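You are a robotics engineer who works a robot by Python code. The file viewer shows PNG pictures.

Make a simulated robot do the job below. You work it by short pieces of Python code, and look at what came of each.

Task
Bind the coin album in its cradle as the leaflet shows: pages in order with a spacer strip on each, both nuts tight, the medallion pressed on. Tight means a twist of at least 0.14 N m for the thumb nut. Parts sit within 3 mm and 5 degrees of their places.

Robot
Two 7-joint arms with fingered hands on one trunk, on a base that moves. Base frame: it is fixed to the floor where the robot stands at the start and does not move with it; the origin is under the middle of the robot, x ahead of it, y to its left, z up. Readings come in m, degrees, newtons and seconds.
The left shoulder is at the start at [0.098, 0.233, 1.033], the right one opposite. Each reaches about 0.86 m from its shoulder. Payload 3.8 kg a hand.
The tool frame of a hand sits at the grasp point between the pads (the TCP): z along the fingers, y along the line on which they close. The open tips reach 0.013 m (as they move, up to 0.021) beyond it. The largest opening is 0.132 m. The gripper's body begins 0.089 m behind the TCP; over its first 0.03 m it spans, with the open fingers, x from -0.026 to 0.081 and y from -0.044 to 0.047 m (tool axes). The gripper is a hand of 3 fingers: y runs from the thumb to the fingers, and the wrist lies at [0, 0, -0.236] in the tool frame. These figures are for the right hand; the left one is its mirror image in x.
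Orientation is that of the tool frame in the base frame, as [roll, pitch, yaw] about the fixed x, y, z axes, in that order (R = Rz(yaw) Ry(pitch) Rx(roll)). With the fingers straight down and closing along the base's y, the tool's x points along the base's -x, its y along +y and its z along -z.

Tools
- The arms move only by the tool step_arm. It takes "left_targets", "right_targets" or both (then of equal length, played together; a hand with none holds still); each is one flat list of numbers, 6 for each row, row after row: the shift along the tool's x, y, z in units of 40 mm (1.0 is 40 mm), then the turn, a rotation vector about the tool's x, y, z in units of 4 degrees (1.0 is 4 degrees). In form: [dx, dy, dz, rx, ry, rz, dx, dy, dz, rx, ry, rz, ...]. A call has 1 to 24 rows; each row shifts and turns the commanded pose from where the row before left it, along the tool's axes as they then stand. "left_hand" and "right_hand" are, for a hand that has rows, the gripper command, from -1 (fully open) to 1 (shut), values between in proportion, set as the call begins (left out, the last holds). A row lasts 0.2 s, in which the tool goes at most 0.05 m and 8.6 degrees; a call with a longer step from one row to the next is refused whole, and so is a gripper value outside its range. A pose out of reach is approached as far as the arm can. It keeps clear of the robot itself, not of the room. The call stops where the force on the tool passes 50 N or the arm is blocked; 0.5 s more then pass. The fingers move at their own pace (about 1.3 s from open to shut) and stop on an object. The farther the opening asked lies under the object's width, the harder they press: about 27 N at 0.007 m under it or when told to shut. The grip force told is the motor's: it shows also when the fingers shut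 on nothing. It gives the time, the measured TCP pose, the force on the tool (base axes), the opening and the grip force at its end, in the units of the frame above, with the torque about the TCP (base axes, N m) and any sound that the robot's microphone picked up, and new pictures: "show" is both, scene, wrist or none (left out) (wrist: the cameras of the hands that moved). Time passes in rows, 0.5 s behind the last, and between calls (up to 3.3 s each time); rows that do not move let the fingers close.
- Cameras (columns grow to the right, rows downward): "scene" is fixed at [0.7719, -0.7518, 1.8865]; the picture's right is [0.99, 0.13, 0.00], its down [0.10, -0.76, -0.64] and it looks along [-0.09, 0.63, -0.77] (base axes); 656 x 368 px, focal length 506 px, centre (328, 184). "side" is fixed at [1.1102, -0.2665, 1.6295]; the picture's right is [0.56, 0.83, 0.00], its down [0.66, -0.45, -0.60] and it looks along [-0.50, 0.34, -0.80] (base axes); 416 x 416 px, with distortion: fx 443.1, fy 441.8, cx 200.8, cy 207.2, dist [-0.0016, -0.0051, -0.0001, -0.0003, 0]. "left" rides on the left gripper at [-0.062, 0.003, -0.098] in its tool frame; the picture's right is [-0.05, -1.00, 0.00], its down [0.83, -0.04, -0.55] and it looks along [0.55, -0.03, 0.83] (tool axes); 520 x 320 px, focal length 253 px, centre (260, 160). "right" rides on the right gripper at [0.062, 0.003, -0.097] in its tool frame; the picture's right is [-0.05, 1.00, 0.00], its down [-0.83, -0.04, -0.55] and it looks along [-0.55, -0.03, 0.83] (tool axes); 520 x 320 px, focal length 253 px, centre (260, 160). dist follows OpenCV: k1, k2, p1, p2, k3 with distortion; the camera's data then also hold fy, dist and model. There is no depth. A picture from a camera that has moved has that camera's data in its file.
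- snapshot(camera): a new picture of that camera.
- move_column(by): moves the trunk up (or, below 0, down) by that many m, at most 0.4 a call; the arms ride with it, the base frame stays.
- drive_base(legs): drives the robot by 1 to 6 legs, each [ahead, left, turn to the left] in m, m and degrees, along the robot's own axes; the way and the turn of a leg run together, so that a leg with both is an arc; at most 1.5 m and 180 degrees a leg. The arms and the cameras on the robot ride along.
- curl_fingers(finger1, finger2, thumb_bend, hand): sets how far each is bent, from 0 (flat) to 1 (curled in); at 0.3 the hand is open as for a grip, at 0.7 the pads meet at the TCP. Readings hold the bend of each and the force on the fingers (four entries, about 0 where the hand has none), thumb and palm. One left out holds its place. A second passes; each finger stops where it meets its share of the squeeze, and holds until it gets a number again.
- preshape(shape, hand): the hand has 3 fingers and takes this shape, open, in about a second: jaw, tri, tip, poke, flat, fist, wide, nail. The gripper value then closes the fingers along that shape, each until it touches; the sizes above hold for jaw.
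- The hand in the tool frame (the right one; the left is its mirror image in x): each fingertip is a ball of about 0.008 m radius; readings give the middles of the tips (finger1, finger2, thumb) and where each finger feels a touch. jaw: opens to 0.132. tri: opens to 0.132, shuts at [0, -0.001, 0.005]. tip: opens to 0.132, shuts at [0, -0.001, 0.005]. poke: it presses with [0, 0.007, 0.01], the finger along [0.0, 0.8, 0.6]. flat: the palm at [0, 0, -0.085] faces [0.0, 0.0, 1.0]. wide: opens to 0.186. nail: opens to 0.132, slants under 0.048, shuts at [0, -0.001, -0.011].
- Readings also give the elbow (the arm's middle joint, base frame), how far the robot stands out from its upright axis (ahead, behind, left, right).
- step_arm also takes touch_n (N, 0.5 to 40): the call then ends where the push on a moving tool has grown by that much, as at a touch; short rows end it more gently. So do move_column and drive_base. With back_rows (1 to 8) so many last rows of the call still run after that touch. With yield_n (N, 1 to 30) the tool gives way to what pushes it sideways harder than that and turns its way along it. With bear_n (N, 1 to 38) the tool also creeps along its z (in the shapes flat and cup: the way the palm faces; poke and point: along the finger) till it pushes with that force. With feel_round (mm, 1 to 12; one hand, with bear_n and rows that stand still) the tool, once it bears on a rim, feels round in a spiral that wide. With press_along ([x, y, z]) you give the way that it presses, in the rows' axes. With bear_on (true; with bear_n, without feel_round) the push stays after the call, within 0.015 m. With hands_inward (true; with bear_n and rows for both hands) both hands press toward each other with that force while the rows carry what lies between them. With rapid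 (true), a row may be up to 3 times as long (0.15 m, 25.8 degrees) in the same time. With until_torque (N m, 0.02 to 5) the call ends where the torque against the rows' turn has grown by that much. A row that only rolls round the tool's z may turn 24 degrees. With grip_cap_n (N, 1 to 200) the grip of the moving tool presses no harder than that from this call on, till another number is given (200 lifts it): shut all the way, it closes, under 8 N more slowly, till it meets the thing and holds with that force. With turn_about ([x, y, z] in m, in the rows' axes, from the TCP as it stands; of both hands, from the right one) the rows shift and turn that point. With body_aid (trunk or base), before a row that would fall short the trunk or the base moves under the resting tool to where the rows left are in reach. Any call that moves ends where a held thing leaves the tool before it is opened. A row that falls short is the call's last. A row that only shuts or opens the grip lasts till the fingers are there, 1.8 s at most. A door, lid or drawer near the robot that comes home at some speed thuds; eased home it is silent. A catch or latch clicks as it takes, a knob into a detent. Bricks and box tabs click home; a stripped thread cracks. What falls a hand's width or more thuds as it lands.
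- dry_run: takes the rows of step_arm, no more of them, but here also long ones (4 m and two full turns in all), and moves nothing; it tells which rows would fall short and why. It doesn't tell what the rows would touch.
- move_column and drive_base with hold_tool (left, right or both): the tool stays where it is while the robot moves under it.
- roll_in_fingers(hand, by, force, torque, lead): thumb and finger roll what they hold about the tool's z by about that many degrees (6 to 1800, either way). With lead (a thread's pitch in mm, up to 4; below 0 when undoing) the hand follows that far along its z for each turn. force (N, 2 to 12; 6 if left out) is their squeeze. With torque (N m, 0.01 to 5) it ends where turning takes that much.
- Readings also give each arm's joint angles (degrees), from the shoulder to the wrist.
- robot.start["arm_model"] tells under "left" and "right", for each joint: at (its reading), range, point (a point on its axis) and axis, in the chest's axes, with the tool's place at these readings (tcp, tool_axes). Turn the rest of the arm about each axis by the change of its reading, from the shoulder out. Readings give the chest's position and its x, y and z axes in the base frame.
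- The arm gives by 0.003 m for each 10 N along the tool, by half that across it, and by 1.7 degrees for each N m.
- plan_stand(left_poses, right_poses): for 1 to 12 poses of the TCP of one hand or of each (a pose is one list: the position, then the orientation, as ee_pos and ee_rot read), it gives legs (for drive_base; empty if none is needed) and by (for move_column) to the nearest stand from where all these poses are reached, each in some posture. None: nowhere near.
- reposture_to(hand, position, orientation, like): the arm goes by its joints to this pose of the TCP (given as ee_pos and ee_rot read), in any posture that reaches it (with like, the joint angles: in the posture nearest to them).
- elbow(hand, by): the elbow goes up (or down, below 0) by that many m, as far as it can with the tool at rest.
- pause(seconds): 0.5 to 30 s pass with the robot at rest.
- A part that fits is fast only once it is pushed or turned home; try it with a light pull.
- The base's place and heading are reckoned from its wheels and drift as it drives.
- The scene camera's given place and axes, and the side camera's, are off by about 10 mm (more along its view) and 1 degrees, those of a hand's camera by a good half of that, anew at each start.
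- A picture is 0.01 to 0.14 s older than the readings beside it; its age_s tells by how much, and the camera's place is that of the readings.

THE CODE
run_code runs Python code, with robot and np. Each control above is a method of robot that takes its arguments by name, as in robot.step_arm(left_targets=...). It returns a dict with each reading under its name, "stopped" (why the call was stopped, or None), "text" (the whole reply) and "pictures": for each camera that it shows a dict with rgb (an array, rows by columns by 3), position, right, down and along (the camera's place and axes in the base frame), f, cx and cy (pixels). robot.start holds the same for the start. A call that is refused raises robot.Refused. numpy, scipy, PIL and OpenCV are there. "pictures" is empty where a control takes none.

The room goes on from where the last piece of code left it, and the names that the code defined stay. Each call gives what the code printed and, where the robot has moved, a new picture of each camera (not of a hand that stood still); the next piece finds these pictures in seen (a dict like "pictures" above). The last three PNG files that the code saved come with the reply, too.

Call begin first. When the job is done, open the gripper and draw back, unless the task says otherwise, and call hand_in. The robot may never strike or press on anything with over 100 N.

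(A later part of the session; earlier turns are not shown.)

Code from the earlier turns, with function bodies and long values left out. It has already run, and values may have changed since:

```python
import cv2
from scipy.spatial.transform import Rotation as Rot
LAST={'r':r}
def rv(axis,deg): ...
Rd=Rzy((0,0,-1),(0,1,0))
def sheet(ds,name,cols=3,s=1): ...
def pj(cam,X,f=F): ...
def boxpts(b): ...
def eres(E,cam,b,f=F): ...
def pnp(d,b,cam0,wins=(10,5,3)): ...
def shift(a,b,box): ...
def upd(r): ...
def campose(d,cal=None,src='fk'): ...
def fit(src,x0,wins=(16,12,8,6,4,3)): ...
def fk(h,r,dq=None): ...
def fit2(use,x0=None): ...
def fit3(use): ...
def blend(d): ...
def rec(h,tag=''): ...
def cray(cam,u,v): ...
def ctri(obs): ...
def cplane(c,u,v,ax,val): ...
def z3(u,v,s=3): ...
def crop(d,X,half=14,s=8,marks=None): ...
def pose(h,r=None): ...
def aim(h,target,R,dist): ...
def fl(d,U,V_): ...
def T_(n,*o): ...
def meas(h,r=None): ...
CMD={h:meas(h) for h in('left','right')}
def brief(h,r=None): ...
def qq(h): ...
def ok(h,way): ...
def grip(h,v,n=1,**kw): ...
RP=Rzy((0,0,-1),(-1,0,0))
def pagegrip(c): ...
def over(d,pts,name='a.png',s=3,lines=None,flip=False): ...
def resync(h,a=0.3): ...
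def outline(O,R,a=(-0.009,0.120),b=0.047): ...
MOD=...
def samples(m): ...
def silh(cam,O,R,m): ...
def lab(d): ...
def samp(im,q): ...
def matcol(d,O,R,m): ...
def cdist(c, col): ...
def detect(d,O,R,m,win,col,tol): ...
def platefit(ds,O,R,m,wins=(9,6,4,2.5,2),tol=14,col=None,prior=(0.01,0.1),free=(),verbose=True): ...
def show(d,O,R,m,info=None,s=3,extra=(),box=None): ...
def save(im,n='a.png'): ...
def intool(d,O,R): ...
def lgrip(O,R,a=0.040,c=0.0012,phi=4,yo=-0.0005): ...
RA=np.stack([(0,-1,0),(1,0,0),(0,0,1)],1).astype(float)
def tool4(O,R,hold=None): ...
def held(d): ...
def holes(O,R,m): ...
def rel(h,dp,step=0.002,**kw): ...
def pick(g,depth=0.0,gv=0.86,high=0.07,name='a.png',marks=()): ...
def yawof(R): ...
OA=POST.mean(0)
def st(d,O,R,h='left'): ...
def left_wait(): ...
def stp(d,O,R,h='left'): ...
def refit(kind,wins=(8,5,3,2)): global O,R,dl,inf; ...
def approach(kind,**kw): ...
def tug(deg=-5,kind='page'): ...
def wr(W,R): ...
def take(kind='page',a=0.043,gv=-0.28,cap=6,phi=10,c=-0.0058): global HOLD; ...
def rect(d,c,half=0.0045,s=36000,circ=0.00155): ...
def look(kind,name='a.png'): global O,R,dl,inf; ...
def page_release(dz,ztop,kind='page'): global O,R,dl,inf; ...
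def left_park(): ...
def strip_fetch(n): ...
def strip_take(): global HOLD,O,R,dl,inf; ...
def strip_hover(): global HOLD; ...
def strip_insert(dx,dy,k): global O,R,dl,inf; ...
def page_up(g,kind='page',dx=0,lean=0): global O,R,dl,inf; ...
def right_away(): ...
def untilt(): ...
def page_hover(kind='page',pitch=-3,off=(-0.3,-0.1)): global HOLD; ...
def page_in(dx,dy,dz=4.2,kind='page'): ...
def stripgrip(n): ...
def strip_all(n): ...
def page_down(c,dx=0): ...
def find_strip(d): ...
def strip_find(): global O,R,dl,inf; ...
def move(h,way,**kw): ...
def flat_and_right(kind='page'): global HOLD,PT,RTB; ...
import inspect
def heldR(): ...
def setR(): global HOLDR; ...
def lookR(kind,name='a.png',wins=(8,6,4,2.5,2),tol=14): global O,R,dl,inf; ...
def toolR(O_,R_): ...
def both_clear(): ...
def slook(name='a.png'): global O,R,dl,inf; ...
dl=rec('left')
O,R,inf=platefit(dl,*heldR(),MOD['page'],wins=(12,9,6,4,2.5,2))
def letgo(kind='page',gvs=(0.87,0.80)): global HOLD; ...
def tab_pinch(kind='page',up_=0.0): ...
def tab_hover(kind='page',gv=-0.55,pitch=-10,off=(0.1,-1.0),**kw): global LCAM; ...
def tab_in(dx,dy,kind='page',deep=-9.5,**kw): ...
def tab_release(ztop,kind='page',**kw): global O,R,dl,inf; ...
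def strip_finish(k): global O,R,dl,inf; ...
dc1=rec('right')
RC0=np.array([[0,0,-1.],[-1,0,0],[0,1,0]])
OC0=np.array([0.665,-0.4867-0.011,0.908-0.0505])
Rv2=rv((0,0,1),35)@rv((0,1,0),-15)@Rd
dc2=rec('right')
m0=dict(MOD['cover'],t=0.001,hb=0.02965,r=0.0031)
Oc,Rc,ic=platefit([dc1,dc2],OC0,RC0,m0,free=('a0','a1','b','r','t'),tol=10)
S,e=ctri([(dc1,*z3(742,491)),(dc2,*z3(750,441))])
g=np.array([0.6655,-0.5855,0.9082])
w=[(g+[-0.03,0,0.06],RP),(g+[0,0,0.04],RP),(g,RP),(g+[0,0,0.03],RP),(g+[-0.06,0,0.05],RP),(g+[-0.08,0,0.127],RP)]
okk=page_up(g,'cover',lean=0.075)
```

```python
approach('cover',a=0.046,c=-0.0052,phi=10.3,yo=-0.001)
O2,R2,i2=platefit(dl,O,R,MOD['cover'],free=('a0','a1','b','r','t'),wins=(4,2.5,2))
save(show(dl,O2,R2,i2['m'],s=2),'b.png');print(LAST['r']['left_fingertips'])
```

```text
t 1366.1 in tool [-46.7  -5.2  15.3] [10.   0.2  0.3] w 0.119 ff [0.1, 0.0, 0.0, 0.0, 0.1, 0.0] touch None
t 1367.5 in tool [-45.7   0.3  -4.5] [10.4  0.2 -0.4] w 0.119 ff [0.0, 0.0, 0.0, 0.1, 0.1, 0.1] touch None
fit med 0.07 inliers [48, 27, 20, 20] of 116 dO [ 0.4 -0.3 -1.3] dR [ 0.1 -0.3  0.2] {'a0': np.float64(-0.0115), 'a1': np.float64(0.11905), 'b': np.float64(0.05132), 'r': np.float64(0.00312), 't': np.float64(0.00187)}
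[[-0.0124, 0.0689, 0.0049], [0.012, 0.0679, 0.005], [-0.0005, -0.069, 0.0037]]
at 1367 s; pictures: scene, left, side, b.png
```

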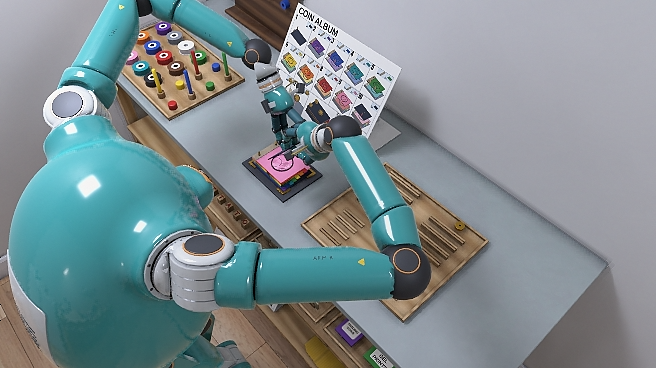

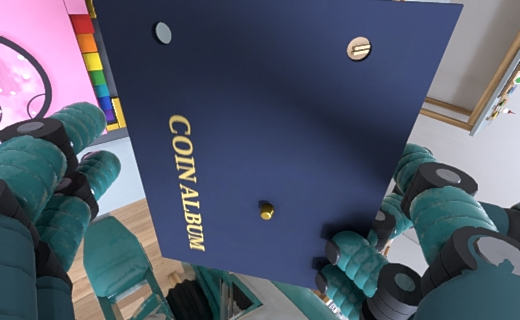

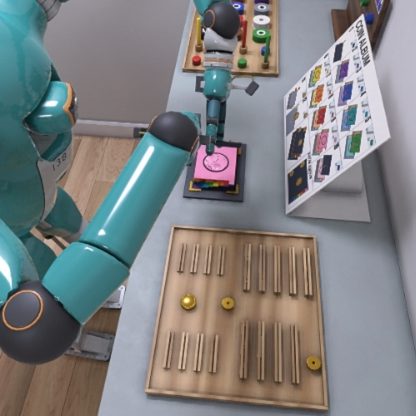

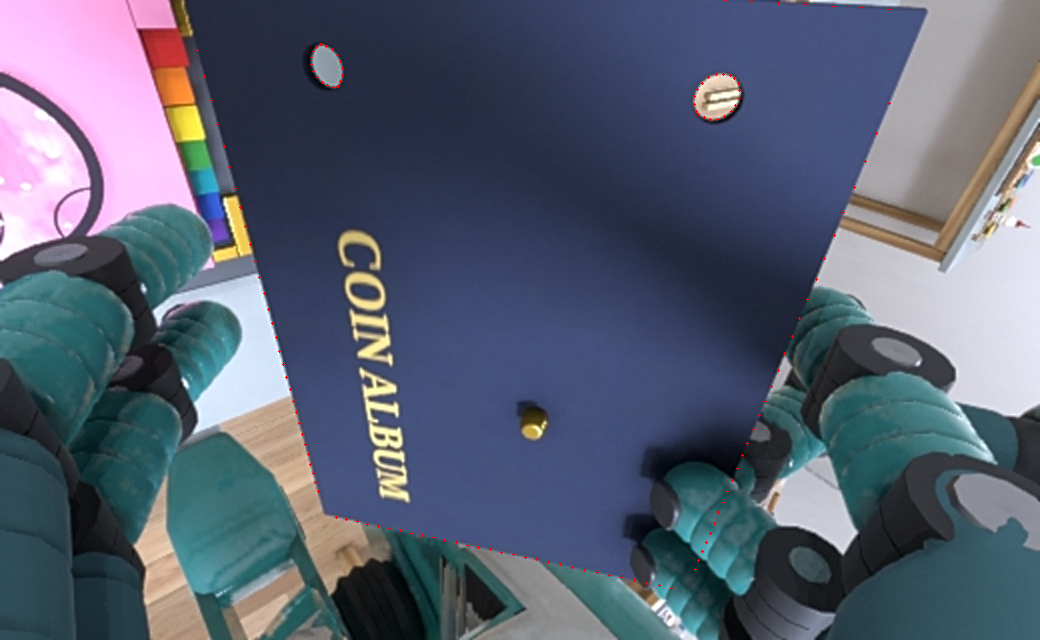

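```python
MOD['cover']={k:float(v) for k,v in i2['m'].items()};O,R=O2,R2
okk=take('cover',a=0.046,gv=-0.40,phi=10.3,c=-0.0052);print(okk)
save(show(dl,O,R,MOD['cover'],s=2),'b.png')
```

```text
t 1368.3 in tool [-44.9  -3.3  14.7] [10.5  0.   0. ] w 0.119 ff [0.1, 0.0, 0.0, 0.1, 0.0, 0.1] touch None
t 1369.7 in tool [-45.9  -1.4  -4.9] [10.6  0.  -0. ] w 0.119 ff [0.0, 0.1, 0.0, 0.1, 0.1, 0.0] touch None
t 1371.1 in tool [-45.3  -0.1  -6. ] [10.8 -0.6 -0.7] w 0.0985 ff [2.8, 2.1, 0.0, 0.1, 5.5, 0.1] touch [[-0.0117, 0.0499, 0.0038], [0.0106, 0.0499, 0.0047], [0.0006, -0.0515, -0.0159]]
t 1372.3 in tool [-45.3  -0.1  -6. ] [10.8 -0.7 -0.7] w 0.0985 ff [2.9, 2.1, 0.0, 0.1, 5.4, 0.0] touch [[-0.0123, 0.0505, 0.0043], [0.0105, 0.0505, 0.0049], [-0.0003, -0.0524, -0.0146]]
NOT GOOD
False
at 1372 s; pictures: scene, left, side, b.png
```

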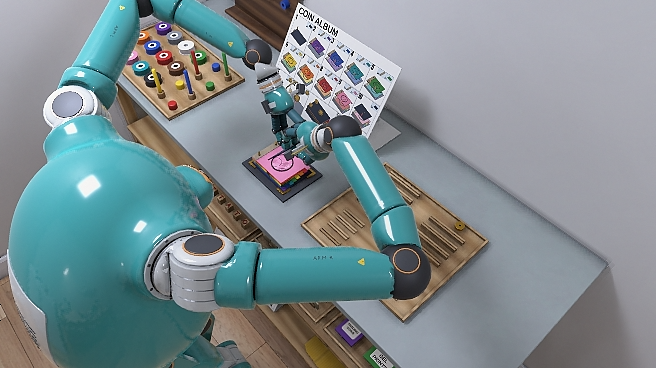

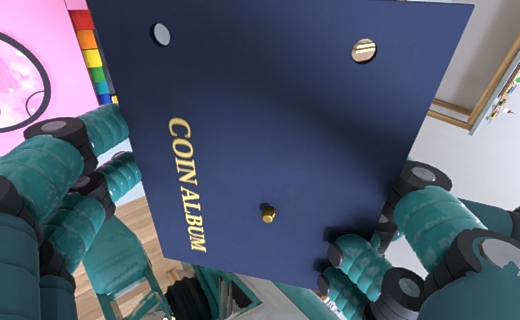

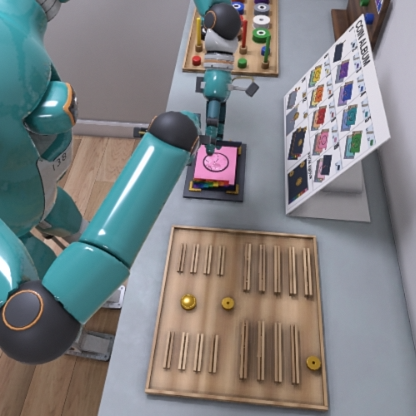

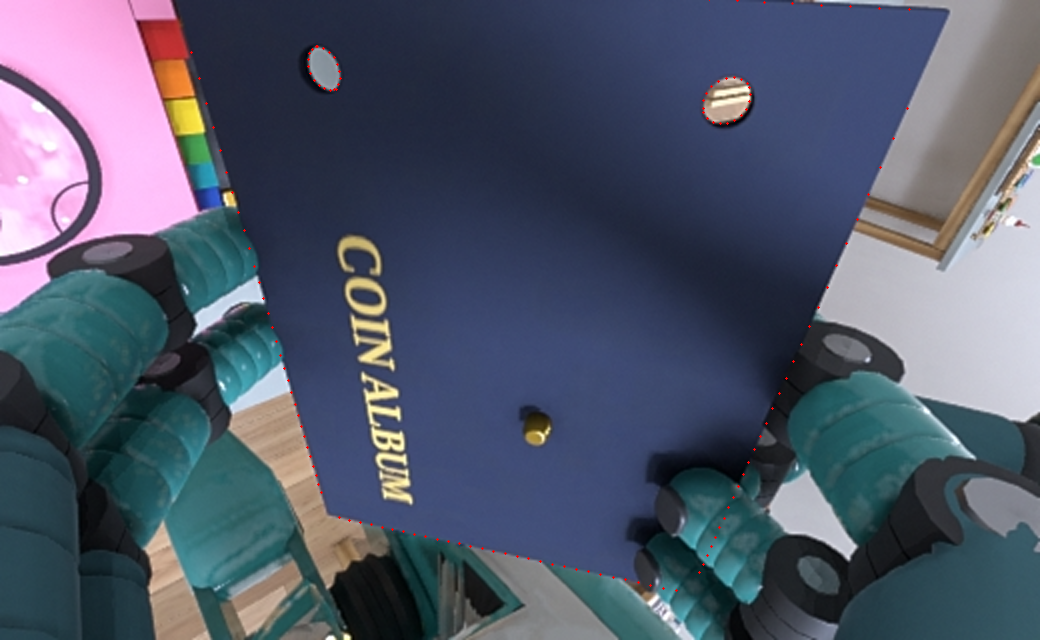

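```python
okk=letgo('cover');print(okk)
if okk:upd(robot.pause(seconds=1.0));refit('cover');brief('left')
```

```text
t 1373.6 in tool [-45.3   0.1  -6.4] [11.  -0.9 -0.7] w 0.0984 ff [2.9, 2.3, 0.0, 0.0, 5.1, 0.1] touch [[-0.0118, 0.0493, 0.0039], [0.011, 0.0502, 0.0036], [0.001, -0.0524, -0.0151]]
t 1374.1 in tool [-45.3   0.1  -6.4] [11.1 -0.9 -0.7] w 0.0984 ff [3.0, 2.3, 0.1, 0.0, 5.1, 0.1] touch [[-0.0117, 0.0492, 0.0037], [0.0113, 0.0496, 0.0042], [0.0002, -0.0519, -0.0157]]
t 1375.1 in tool [-45.3   0.1  -6.4] [11.1 -0.9 -0.7] w 0.0984 ff [3.0, 2.3, 0.1, 0.0, 5.0, 0.0] touch [[-0.0127, 0.0498, 0.004], [0.0113, 0.0496, 0.0039], [-0.0008, -0.0522, -0.0152]]
t 1375.7 in tool [-45.3   0.1  -6.4] [11.  -0.9 -0.7] w 0.0984 ff [3.0, 2.3, 0.0, 0.0, 4.9, 0.1] touch [[-0.0118, 0.0506, 0.0025], [0.0111, 0.0499, 0.0039], [0.0, -0.052, -0.0153]]
t 1376.2 in tool [-45.3   0.1  -6.4] [11.1 -0.9 -0.7] w 0.0984 ff [3.1, 2.3, 0.0, 0.1, 5.0, 0.0] touch [[-0.0119, 0.0504, 0.0047], [0.0109, 0.0502, 0.0037], [0.0003, -0.0522, -0.0145]]
t 1377.2 in tool [-45.3   0.1  -6.4] [11.  -0.9 -0.7] w 0.0984 ff [3.0, 2.3, 0.1, 0.0, 5.0, 0.0] touch [[-0.0119, 0.0496, 0.0043], [0.0105, 0.0502, 0.004], [-0.0001, -0.0521, -0.0151]]
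True
t 1380.1 in tool [-45.3   0.1  -6.4] [11.1 -0.9 -0.7] w 0.0984 ff [3.1, 2.2, 0.1, 0.1, 5.0, 0.0] touch [[-0.0112, 0.0505, 0.0034], [0.0108, 0.0504, 0.0039], [0.0, -0.0514, -0.0159]]
left p [ 0.4489 -0.3754  0.9807] z [-0.019 -0.633 -0.774] y [-0.007  0.774 -0.633] F [-0.7  0.7 -0.7] T [ 0.   -0.04  0.  ] w 0.0984 g 5.9 stop None
at 1380 s; pictures: scene, right, side
```

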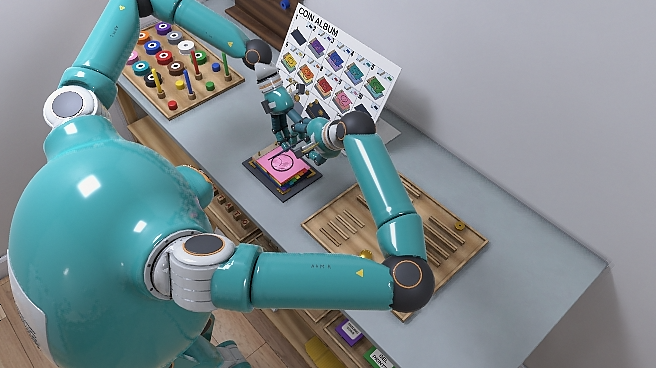

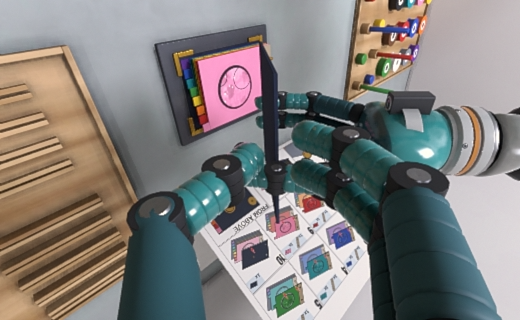

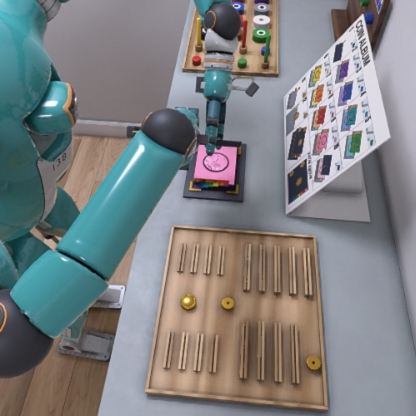

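```python
grip('right',0.76,1);flat_and_right('cover')
```

```text
in tool [-45.2   0.1  -6.5] rot vs hold [ 0.  -0.4 -0. ] w 0.0984 ff [2.9, 2.2, 0.0, 0.1, 5.1, 0.0]
  n [52, 30, 20, 17] 0.09 part-posts mm [ 1.7  1.2 50. ] rot [-4.7  0.1 -0.2]
right p [ 0.4539 -0.3636  0.9133] z [ 0.003  0.997 -0.082] y [-0.     0.082  0.997] F [-0.6  0.6 -0.2] T [-0.03  0.03  0.01] w 0.0163 g 0.1 stop None
    q [51.1, 43.7, -44.5, 95.3, 136.3, -41.2, -84.4] elbow [ 0.24  -0.805  0.947]
at 1396 s; pictures: scene, right, left, side, a.png
```

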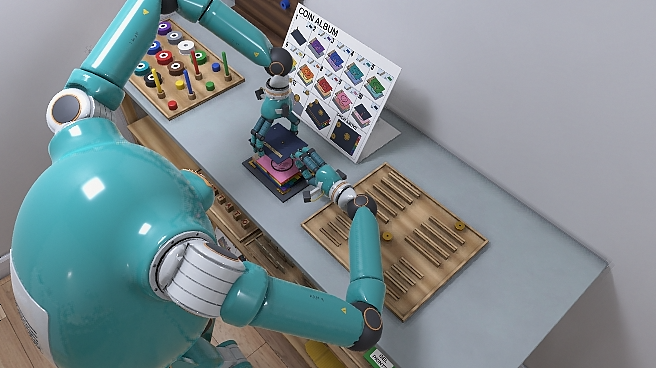

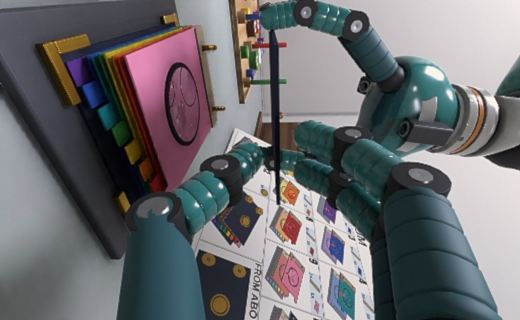

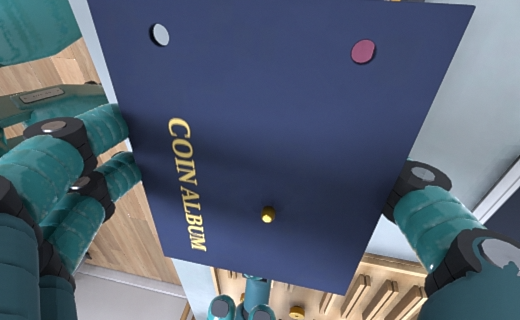

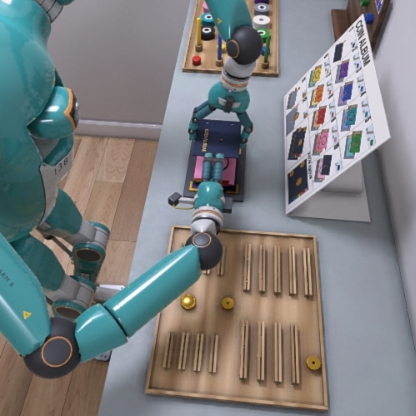

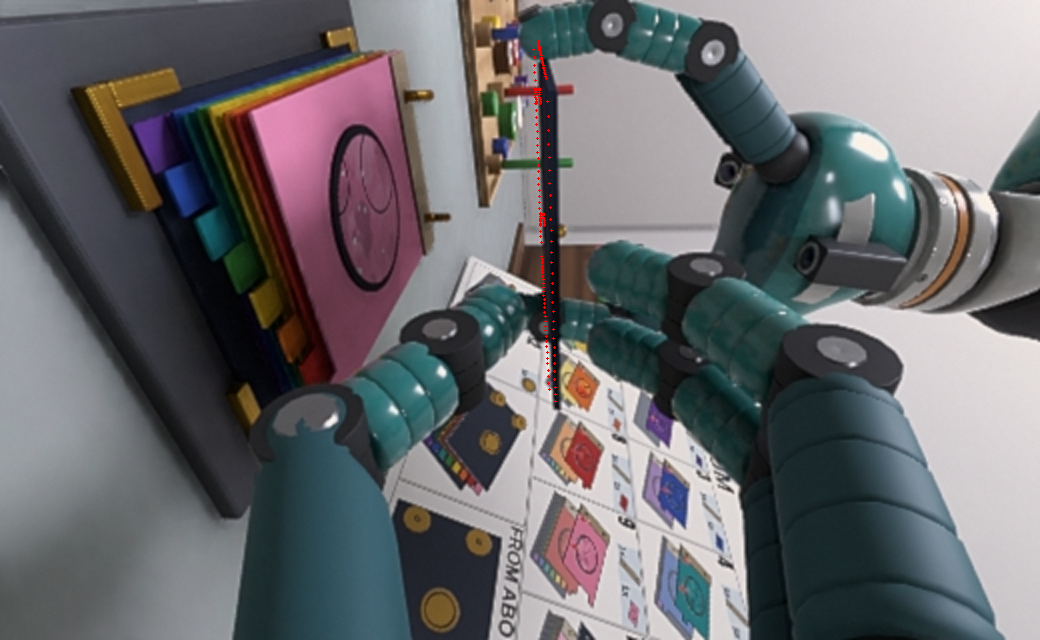

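```python
okk=tab_pinch('cover',0.0);print(okk)
if okk:tab_hover('cover',gv=-0.68,off=(0.2,-1.0))
save(show(dl,O,R,MOD['cover'],s=2),'b.png')
```

```text
right p [ 0.4538 -0.3379  0.9093] z [ 0.002  0.997 -0.082] y [0.006 0.082 0.997] F [ 0.3 -0.1 -0.3] T [ 0.02  0.01 -0.02] w 0.0163 g 0.1 stop None
[[0.0126, 0.0062, 0.0052], [-0.0119, 0.0052, 0.0055], [-0.0006, -0.0083, 0.0035]] [8.5, 8.5, 0.0, 0.1, 16.6, 0.0] [[0.0109, 0.001, 0.0054], [-0.012, 0.0006, 0.0043], [-0.0003, -0.0017, 0.002]]
in tool [-44.9   0.3  -7.7] rot vs hold [ 0.  -1.7 -0.3] w 0.0984 ff [2.8, 2.2, 0.0, 0.0, 5.2, 0.0]
  n [52, 21, 19, 16] 0.09 part-posts mm [ 1.6  0.2 50.8] rot [-2.9  0.1 -0.3]
edge in right tool [-0.     -0.0022 -0.0043]
True
t 1401.9 inR [ -0.6 -21.7 113. ] rot vs hold [12.1  0.  -0.3] ff [8.7, 8.7, 0.0, 0.0, 17.9, 0.0]
  n [60, 32, 18, 18] 0.11 part-posts mm [ 1.5 -3.8 27.5] rot [-15.2  -0.2  -0.2]
t 1403.9 inR [ -0.6 -21.5 113.1] rot vs hold [-0.1  0.  -0. ] ff [8.8, 8.8, 0.0, 0.0, 17.9, 0.1]
  n [60, 31, 19, 19] 0.11 part-posts mm [ 1.5 -3.7 27.7] rot [-15.1  -0.2  -0.2]
t 1407.4 inR [ -1.3 -20.8 112.7] rot vs hold [ 0.1 -0.  -0. ] ff [8.6, 8.5, 0.0, 0.0, 17.3, 0.0]
  n [54, 38, 12, 9] 0.17 part-posts mm [ 0.7 -1.  25.1] rot [-10.1   0.3  -0.2]
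t 1408.7 inR [ -1.7 -21.4 112.9] rot vs hold [ 0.   0.1 -0.1] ff [8.7, 8.6, 0.0, 0.0, 17.7, 0.1]
  n [60, 51, 13, 6] 0.13 part-posts mm [ 1.  -0.1 10.9] rot [-10.1   0.3  -0.1]
right p [ 0.452  -0.3379  0.8751] z [0.001 1.    0.006] y [ 0.016 -0.006  1.   ] F [ 0.2 -0.5  0.4] T [-0.04 -0.02 -0.01] w 0.0018 g 19.9 stop None
t 1409.7 inR [ -1.4 -21.2 113.4] rot vs hold [-0.2 -0.1  0. ] ff [8.8, 9.0, 0.1, 0.0, 18.2, 0.0]
  n [59, 51, 7, 5] 0.13 part-posts mm [ 0.3 -0.7  3.7] rot [-9.9  0.3 -0.2]
at 1410 s; pictures: scene, right, left, side, a.png, b.png
```

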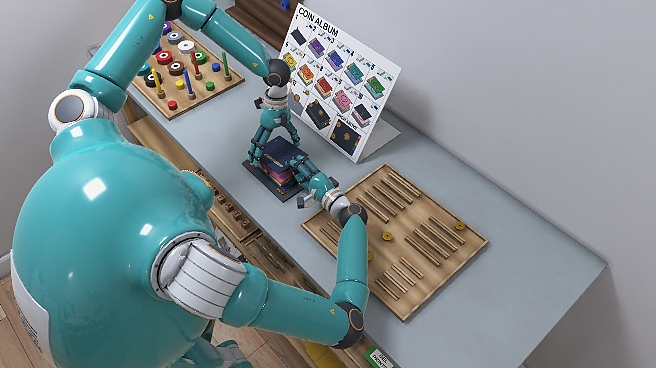

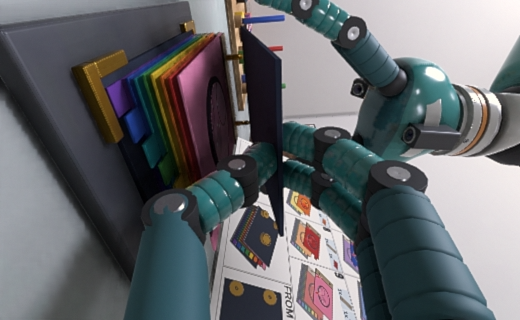

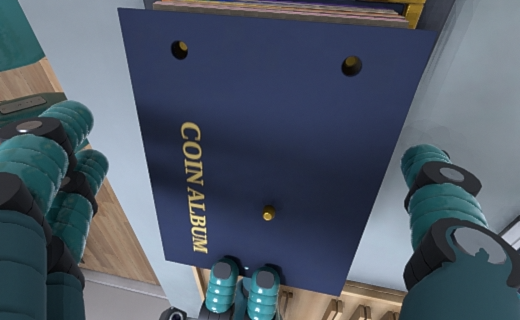

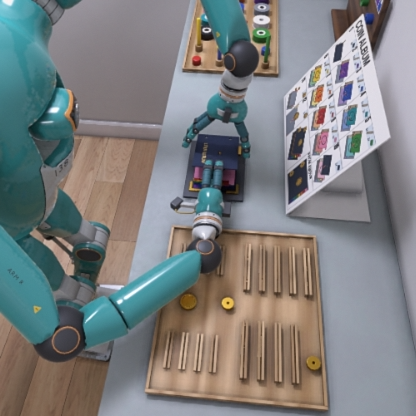

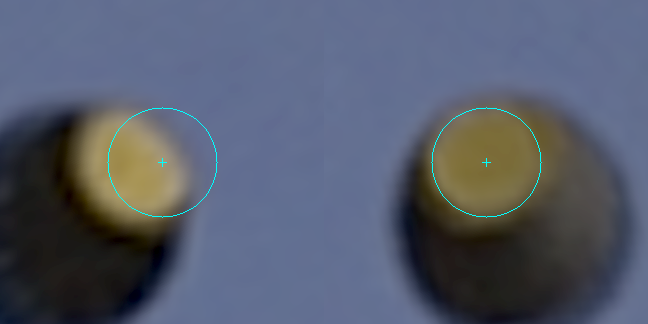

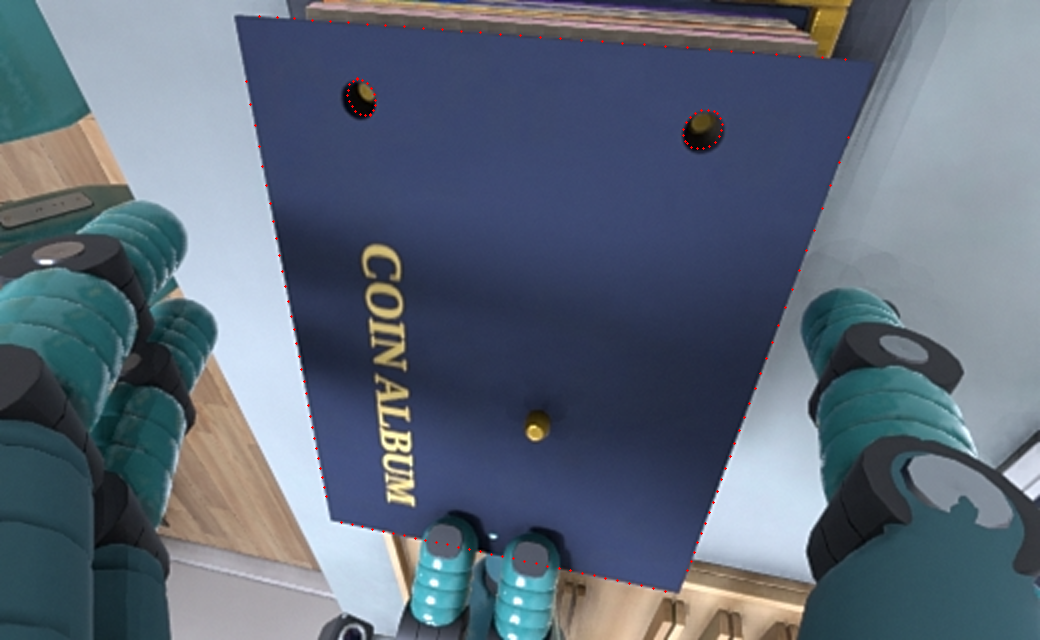

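```python
P,Rt=CMD['right'];Q=rv((1,0,0),-1.6)
move('right',[(O+Q@(P-O)+[-0.0004,-0.0001,-0.0012],Q@Rt)],step=0.001,astep=0.6,sync=0,touch_n=2.5);lookR('cover')
```

```text
right p [ 0.4519 -0.3375  0.8762] z [-0.008  1.    -0.023] y [0.008 0.023 1.   ] F [-0.9 -0.3  0. ] T [-0.   -0.03 -0.02] w 0.0009 g 20.3 stop None
t 1410.8 inR [ -1.7 -19.9 112.6] rot vs hold [-0.8 -0.1  0.1] ff [7.9, 7.9, 0.0, 0.1, 16.0, 0.0]
  n [57, 50, 7, 8] 0.13 part-posts mm [-0.3 -1.6  3. ] rot [-10.9  -0.1   0.2]
at 1411 s; pictures: scene, side, a.png
```

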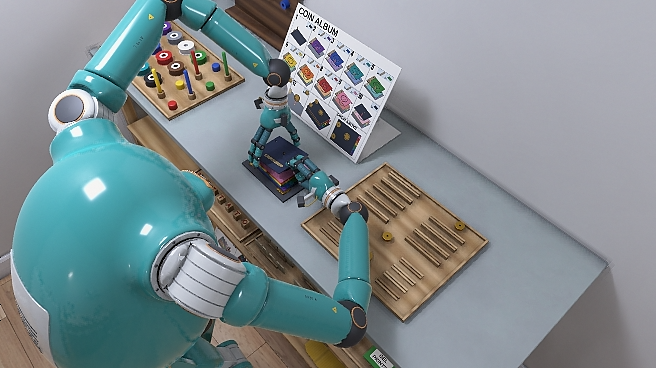

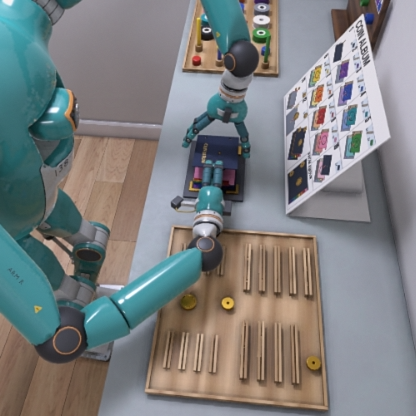

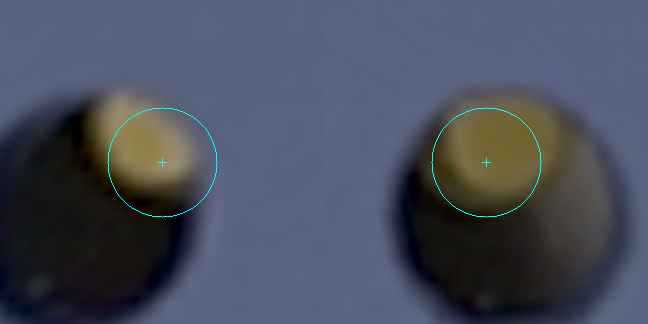

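```python
setR()
okk=tab_in(0.1,0.6,kind='cover',deep=-8.2);print(okk)
save(show(dl,O,R,MOD['cover'],s=2),'b.png')
```

```text
t 1412.9 inR [ -2.3 -24.5 111.8] rot vs hold [ 1.8 -0.2 -0.1] ff [6.7, 6.8, 0.0, 0.1, 13.7, 0.0]
  n [57, 43, 7, 4] 0.16 part-posts mm [-1.3 -0.5 -7.9] rot [-12.6  -0.1   0. ]
right p [ 0.4505 -0.3355  0.8701] z [-0.009  1.    -0.021] y [0.008 0.022 1.   ] F [ 0.3 -0.  -0.2] T [-0.   -0.01  0.04] w 0.0 g 19.8 stop None
t 1413.8 inR [ -2.1 -25.8 111.8] rot vs hold [ 2.9 -0.1  0.1] ff [7.9, 7.6, 0.0, 0.0, 15.8, 0.1]
  n [58, 42, 5, 6] 0.13 part-posts mm [-1.4 -0.6 -8.9] rot [-13.7   0.    0.2]
True
at 1414 s; pictures: scene, right, side, a.png, b.png
```

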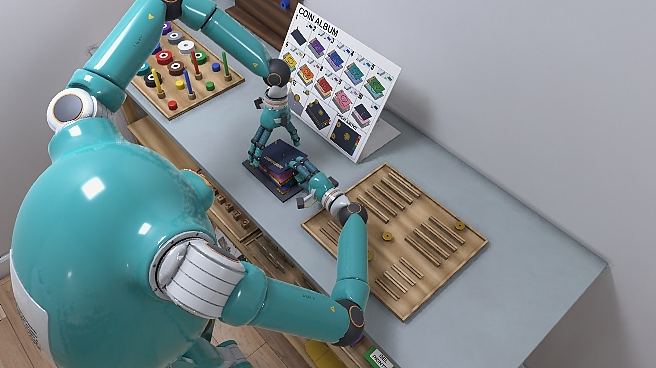

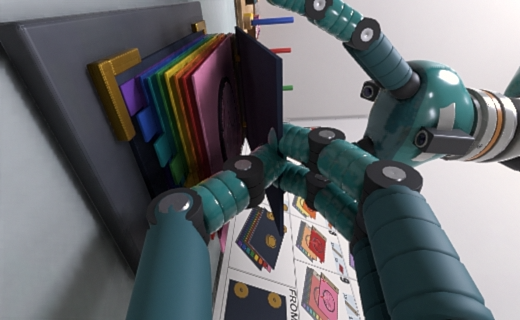

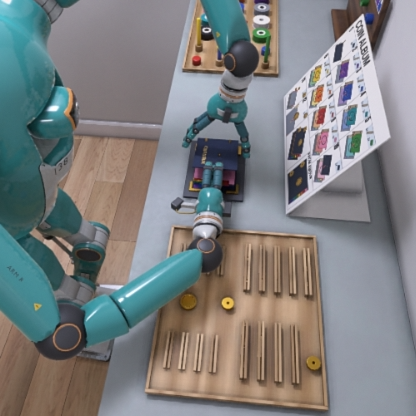

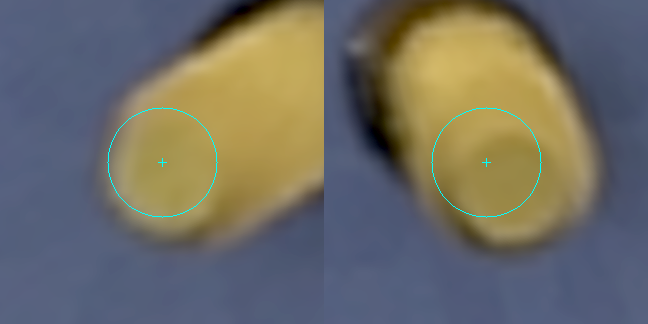

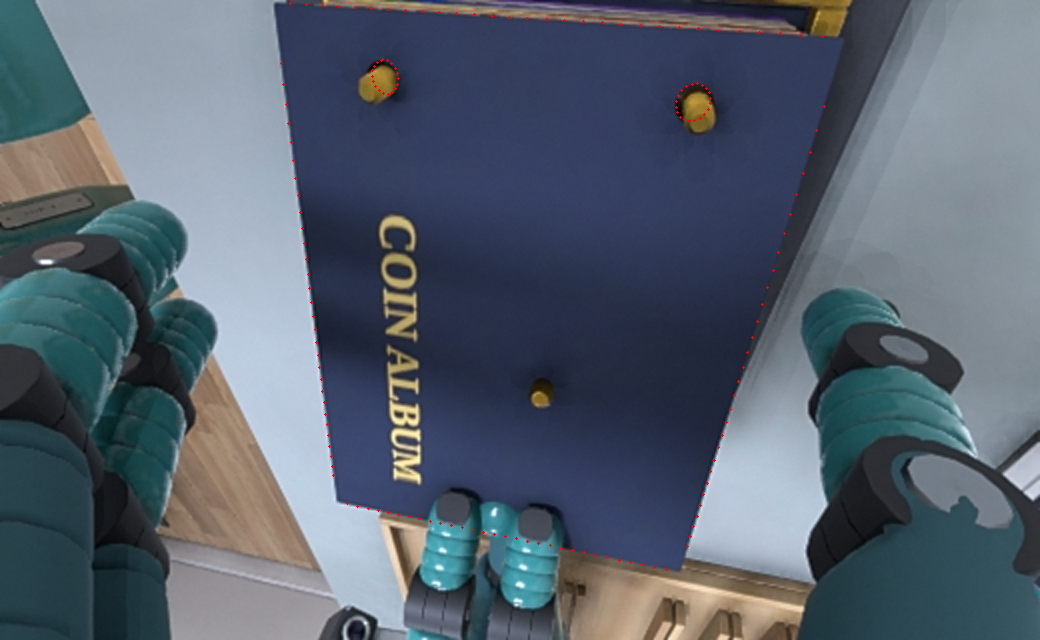

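```python
r=LAST['r'];print(r['right_fingertips'],r.get('right_touch'))
grip('right',0.86,4);brief('right');r=LAST['r'];print(r['right_fingertips'],r['right_finger forces'],r.get('right_touch'))
lookR('cover',None,wins=(12,8,5,3,2))
P,Rt=CMD['right'];r=move('right',[(P+[0,-0.006,-0.003],Rt),(P+[0,-0.028,-0.003],Rt)],step=0.002,touch_n=3)
dl=rec('left');O,R,inf=platefit(dl,np.r_[OA[:2],0.8405],RA,MOD['cover']);print('lies at',O,np.degrees(Rot.from_matrix(R@RA.T).as_rotvec()).round(1))
save(show(dl,O,R,MOD['cover'],s=2),'b.png');dr=rec('right');save(cv2.resize(dr['rgb'],None,fx=2,fy=2,interpolation=cv2.INTER_CUBIC),'a.png')
```

```text
[[0.0122, 0.0028, 0.0042], [-0.0128, 0.003, 0.0043], [0.0005, -0.0035, 0.0021]] [[0.0124, 0.001, 0.0025], [-0.0124, 0.0009, 0.0032], [0.0, -0.0023, 0.0018]]
right p [ 0.4505 -0.3355  0.8701] z [-0.009  1.    -0.021] y [0.008 0.022 1.   ] F [-0.9 -0.   0.3] T [0.03 0.02 0.01] w 0.0096 g 0.1 stop None
[[0.0118, 0.0118, 0.0049], [-0.0122, 0.0122, 0.0049], [0.0005, -0.0144, 0.0041]] [0.1, 0.0, 0.0, 0.0, 0.0, 0.1] None
t 1415.4 inR [ -2.8 -26.3 112.9] rot vs hold [ 0.9 -0.4  0. ] ff [0.1, 0.0, 0.0, 0.0, 0.0, 0.1]
  n [57, 48, 6, 8] 0.1 part-posts mm [-0.7  0.6 -9.4] rot [-11.7  -0.1  -0.1]
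right p [ 0.4504 -0.3636  0.8664] z [-0.01   1.    -0.021] y [0.009 0.021 1.   ] F [ 1.3 -0.2  0.1] T [-0.03  0.   -0.01] w 0.0095 g 0.1 stop None
fit med 0.11 inliers [60, 40, 5, 7] of 137 dO [-0.6 -0.9 -0.9] dR [ 0.2  0.  -0. ] {}
lies at [ 0.452  -0.2231  0.8396] [ 0.  -0.2 -0. ]
at 1420 s; pictures: scene, right, side, b.png, a.png
```

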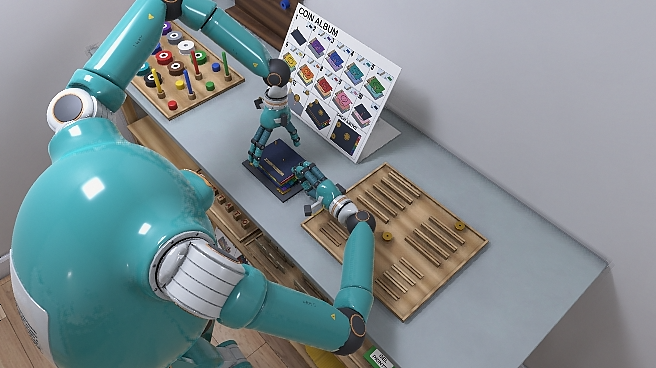

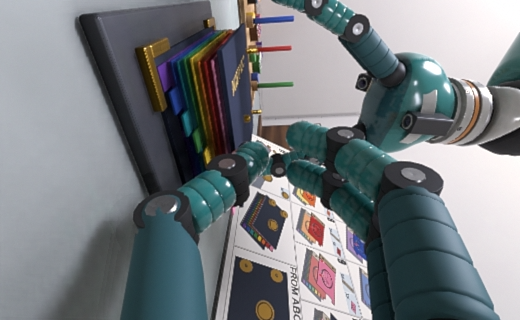

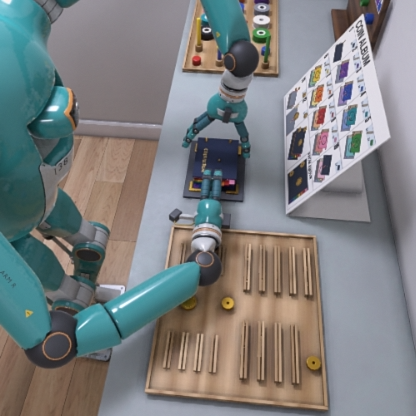

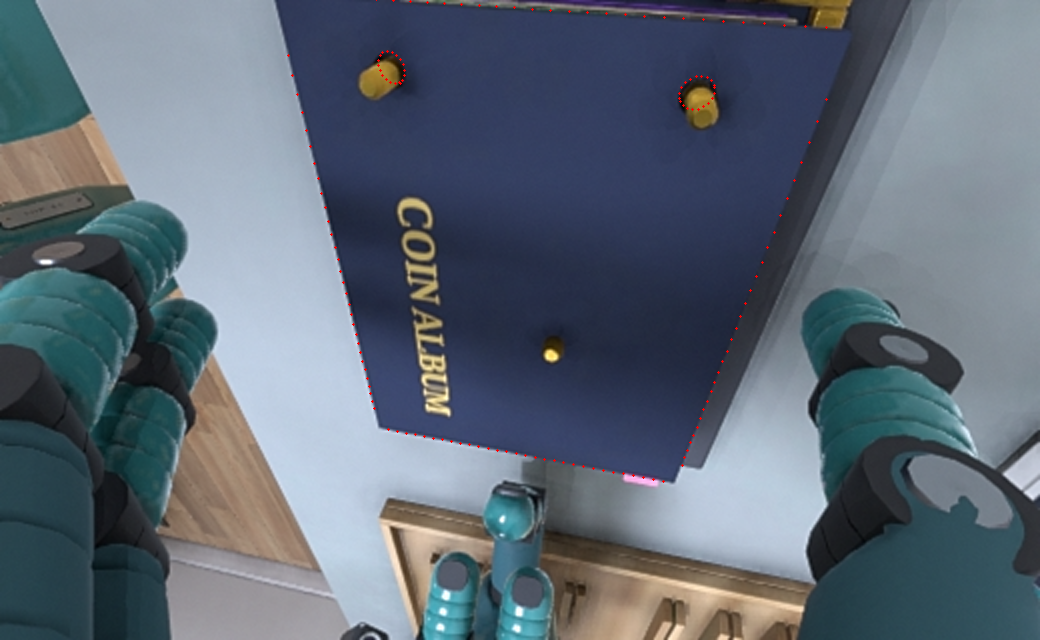

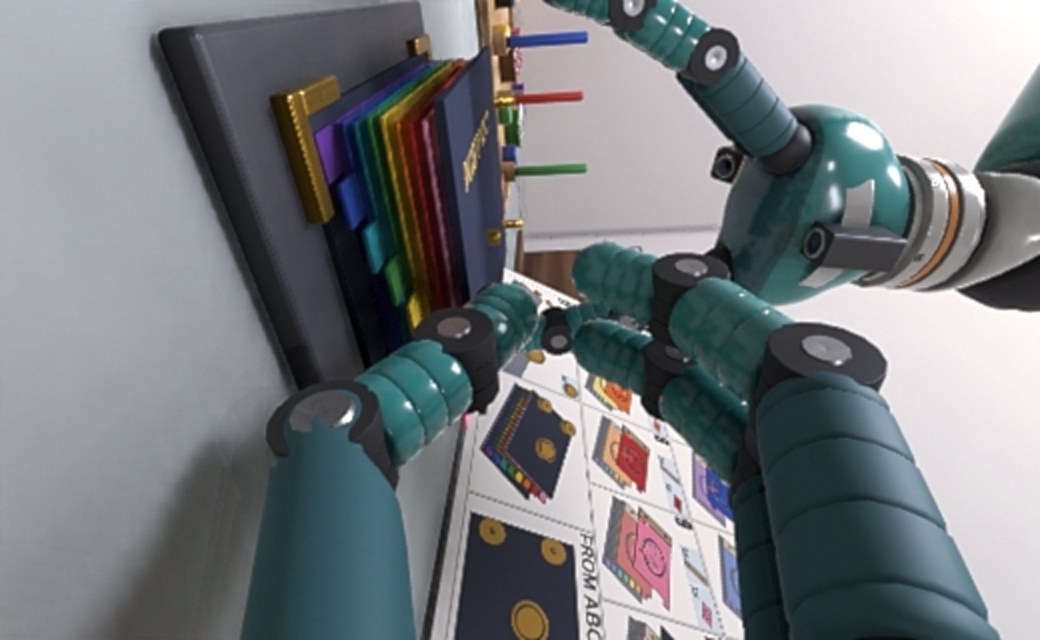

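```python
OCV,RCV=O.copy(),R.copy();dcov=dl
both_clear()
N1=np.array([0.5068,-0.6456,0.8194]);N2=np.array([0.6679,-0.7466,0.8194]);MD=np.array([0.428,-0.647,0.8148])
grip('right',-0.3,1)
views=[]
for tgt,Rv,dist in [((N1+MD)/2,Rd,0.16),((N1+MD)/2,rv((0,0,1),90)@rv((0,1,0),-20)@Rd,0.17)]:
    w=[aim('right',tgt,Rv,dist)];print(w[0][0],ok('right',w))
    if w[0][0][2]>0.845:
        move('right',[(w[0][0]+[0,0,0.05],Rv)]+w,quiet=True,hold=3);qq('right');views.append(rec('right'))
sheet([crop(d,X,half=50,s=5) for d in views for X in(N1,MD)],'a.png',2)
```

```text
q [103.0, 73.3, -64.2, 110.2, 111.4, -84.5, -28.0] elbow [ 0.272 -0.856  1.224]
[ 0.4506 -0.636   0.8435] (True, 'every row is in reach')
[ 0.4567 -0.6792  0.8422] (True, 'every row is in reach')
Traceback (most recent call last):
  File "code153", line 10, in <module>
    sheet([crop(d,X,half=50,s=5) for d in views for X in(N1,MD)],'a.png',2)
    ~~~~~^^^^^^^^^^^^^^^^^^^^^^^^^^^^^^^^^^^^^^^^^^^^^^^^^^^^^^^^^^^^^^^^^^
  File "code11", line 30, in sheet
    up(np.vstack([np.hstack(ims[i:i+cols]) for i in range(0,len(ims),cols)]),name,s)
       ~~~~~~~~~^^^^^^^^^^^^^^^^^^^^^^^^^^^^^^^^^^^^^^^^^^^^^^^^^^^^^^^^^^^^
ValueError: need at least one array to concatenate
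at 1426 s; pictures: scene, right, left, side
```

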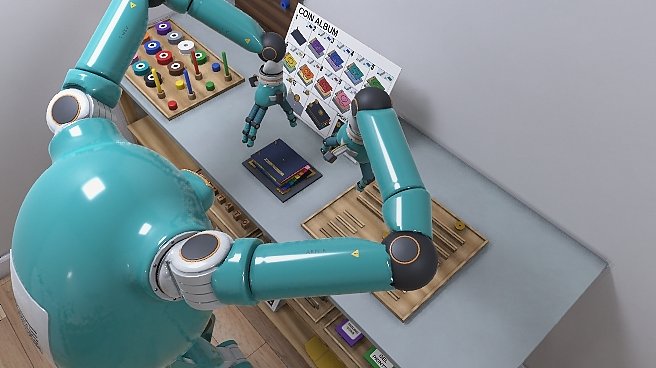

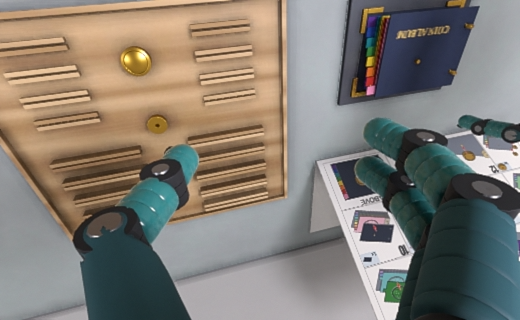

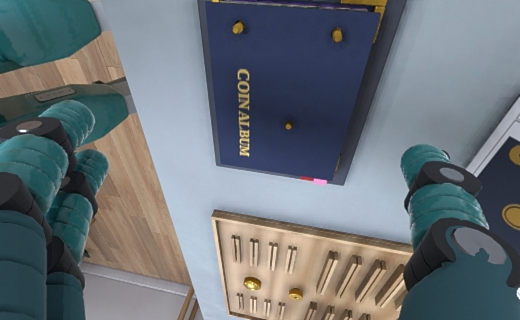

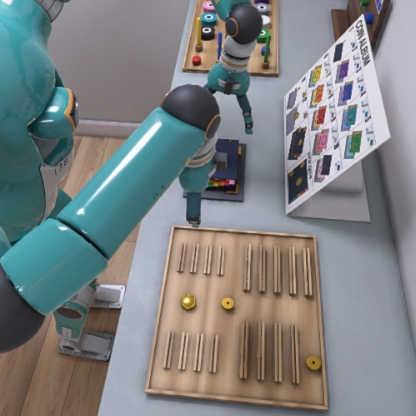

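```python
views=[]
for tgt,Rv,dist in [((N1+MD)/2,Rd,0.17),((N1+MD)/2,rv((0,0,1),90)@rv((0,1,0),-20)@Rd,0.19)]:
    w=[aim('right',tgt,Rv,dist)];print(w[0][0],ok('right',w))
    move('right',[(w[0][0]+[0,0,0.03],Rv)]+w,quiet=True,hold=3);qq('right');views.append(rec('right'))
sheet([crop(d,X,half=40,s=6) for d in views for X in(N1,MD)],'a.png',2)
```

```text
[ 0.4451 -0.6356  0.8519] (True, 'every row is in reach')
    q [88.1, 71.6, -78.3, 111.2, 87.4, -76.5, -30.7] elbow [ 0.272 -0.868  1.16 ]
[ 0.4558 -0.6951  0.8542] (True, 'every row is in reach')
    q [75.2, 84.5, -70.5, 101.8, 108.5, -62.7, -151.7] elbow [ 0.204 -0.916  1.16 ]
at 1433 s; pictures: scene, right, side, a.png
```

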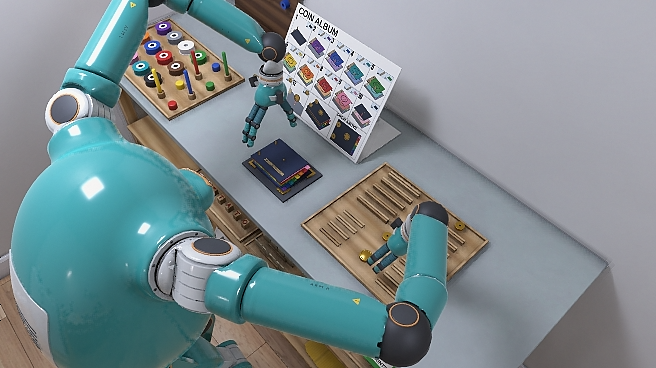

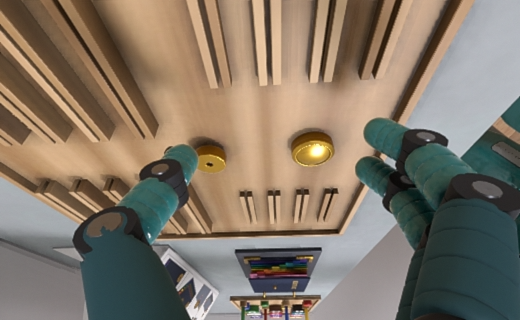

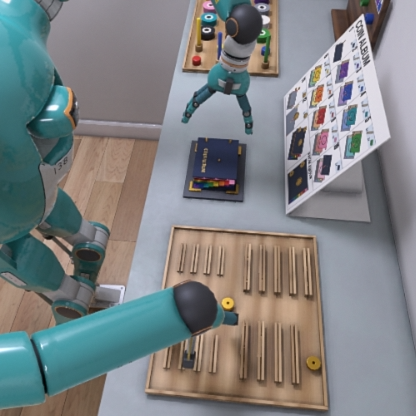

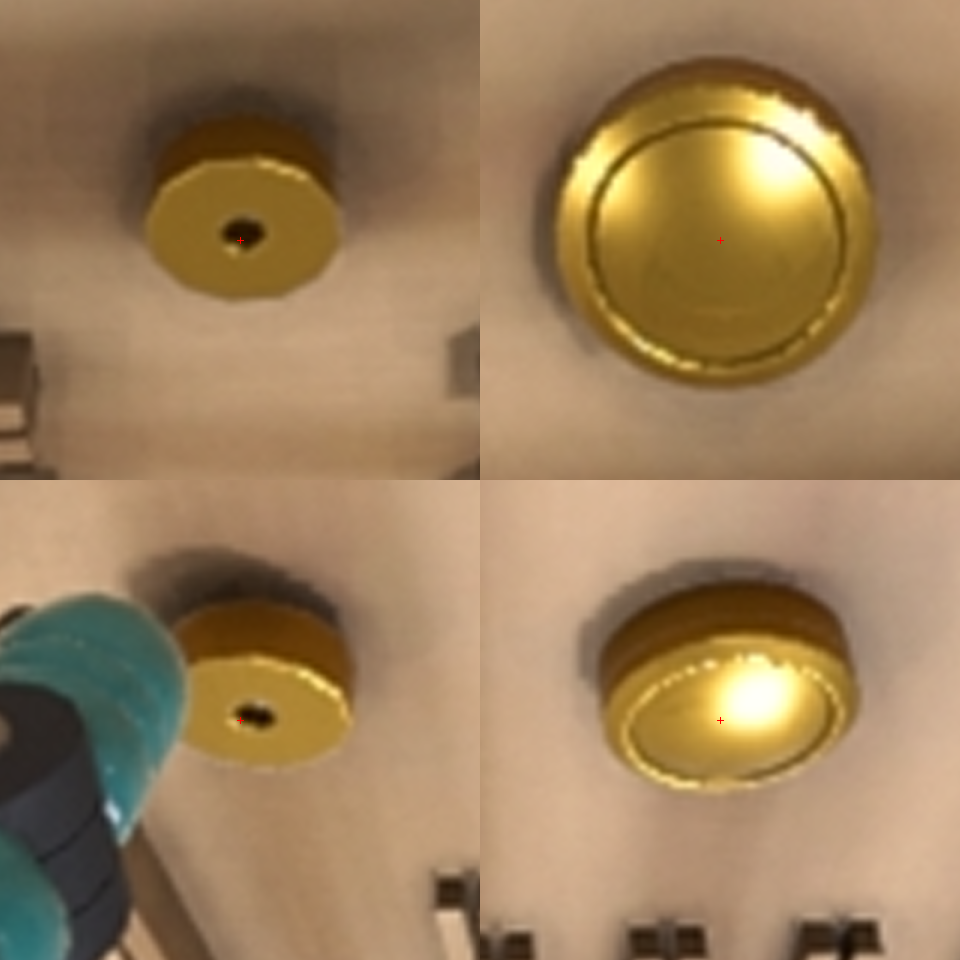

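```python
def uncrop(d,X,u,v,half=40,s=6):
    return pj(d['cam'],X)+(np.array([u,v])-half*s)/s
n1,e=ctri([(views[0],*uncrop(views[0],N1,243,232)),(views[1],*uncrop(views[1],N1,252,716-480))]);print('nut1',n1,e)
m1,e=ctri([(views[0],*uncrop(views[0],MD,717-480,243)),(views[1],*uncrop(views[1],MD,730-480,722-480))]);print('med',m1,e)
a=cplane(views[0],*uncrop(views[0],N1,146,230),2,n1[2]);b=cplane(views[0],*uncrop(views[0],N1,342,230),2,n1[2]);print('nut dia',np.linalg.norm(a-b))
a=cplane(views[0],*uncrop(views[0],MD,556-480,232),2,0.813);b=cplane(views[0],*uncrop(views[0],MD,878-480,232),2,0.813);print('med dia',np.linalg.norm(a-b))
move('right',[((0.50,-0.65,0.90),Rd)],quiet=True)
r=upd(robot.preshape(shape='tip',hand='right'));print(r['right_fingertips'],r['right_width'])
r=grip('right',0.45,4);print(r['right_fingertips'],r['right_width']);qq('right')
for Rv,nm in((Rd,'Rd'),(rv((0,1,0),-10)@Rd,'Rd tilt10'),(RP,'RP')):print(nm,ok('right',[(N2+[-0.02,0,0.05],Rv),(N2+[0,0,0.001],Rv)]))
am=robot.start['arm_model']['right'];print(am.keys() if hasattr(am,'keys') else am)
```

```text
nut1 [ 0.5056 -0.6453  0.8188] [0.3 0.3]
med [ 0.4274 -0.6475  0.8158] [0.5 0.5]
nut dia 0.024260236874077287
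med dia 0.031978825954382104
[[0.0117, 0.073, 0.0048], [-0.012, 0.0741, 0.0051], [-0.0003, -0.0757, 0.005]] 0.1317
[[0.0124, 0.0261, 0.0045], [-0.0115, 0.0268, 0.0056], [0.0001, -0.0269, 0.0039]] 0.0357
    q [94.7, 69.6, -77.7, 98.5, 94.1, -81.5, -40.8] elbow [ 0.283 -0.853  1.177]
Rd (False, 'right hand would fall short: row 2 (row 2: the arm is stretched; short by 0.025 m and 0.0 degrees; the last pose is in reach with the trunk moved by -0.05 m; with body_aid the robot looks for a place from which the rows are in reach)')
Rd tilt10 (True, 'every row is in reach')
RP (False, 'right hand would fall short: row 2 (row 2: joint 7 at its end (1 is at the shoulder); short by 0.052 m and 0.0 degrees; the last pose is in reach with the trunk moved by -0.05 m; with body_aid the robot looks for a place from which the rows are in reach)')
dict_keys(['at', 'range', 'point', 'axis', 'slides', 'tcp', 'tool_axes'])
at 1440 s; pictures: scene, right, side
```

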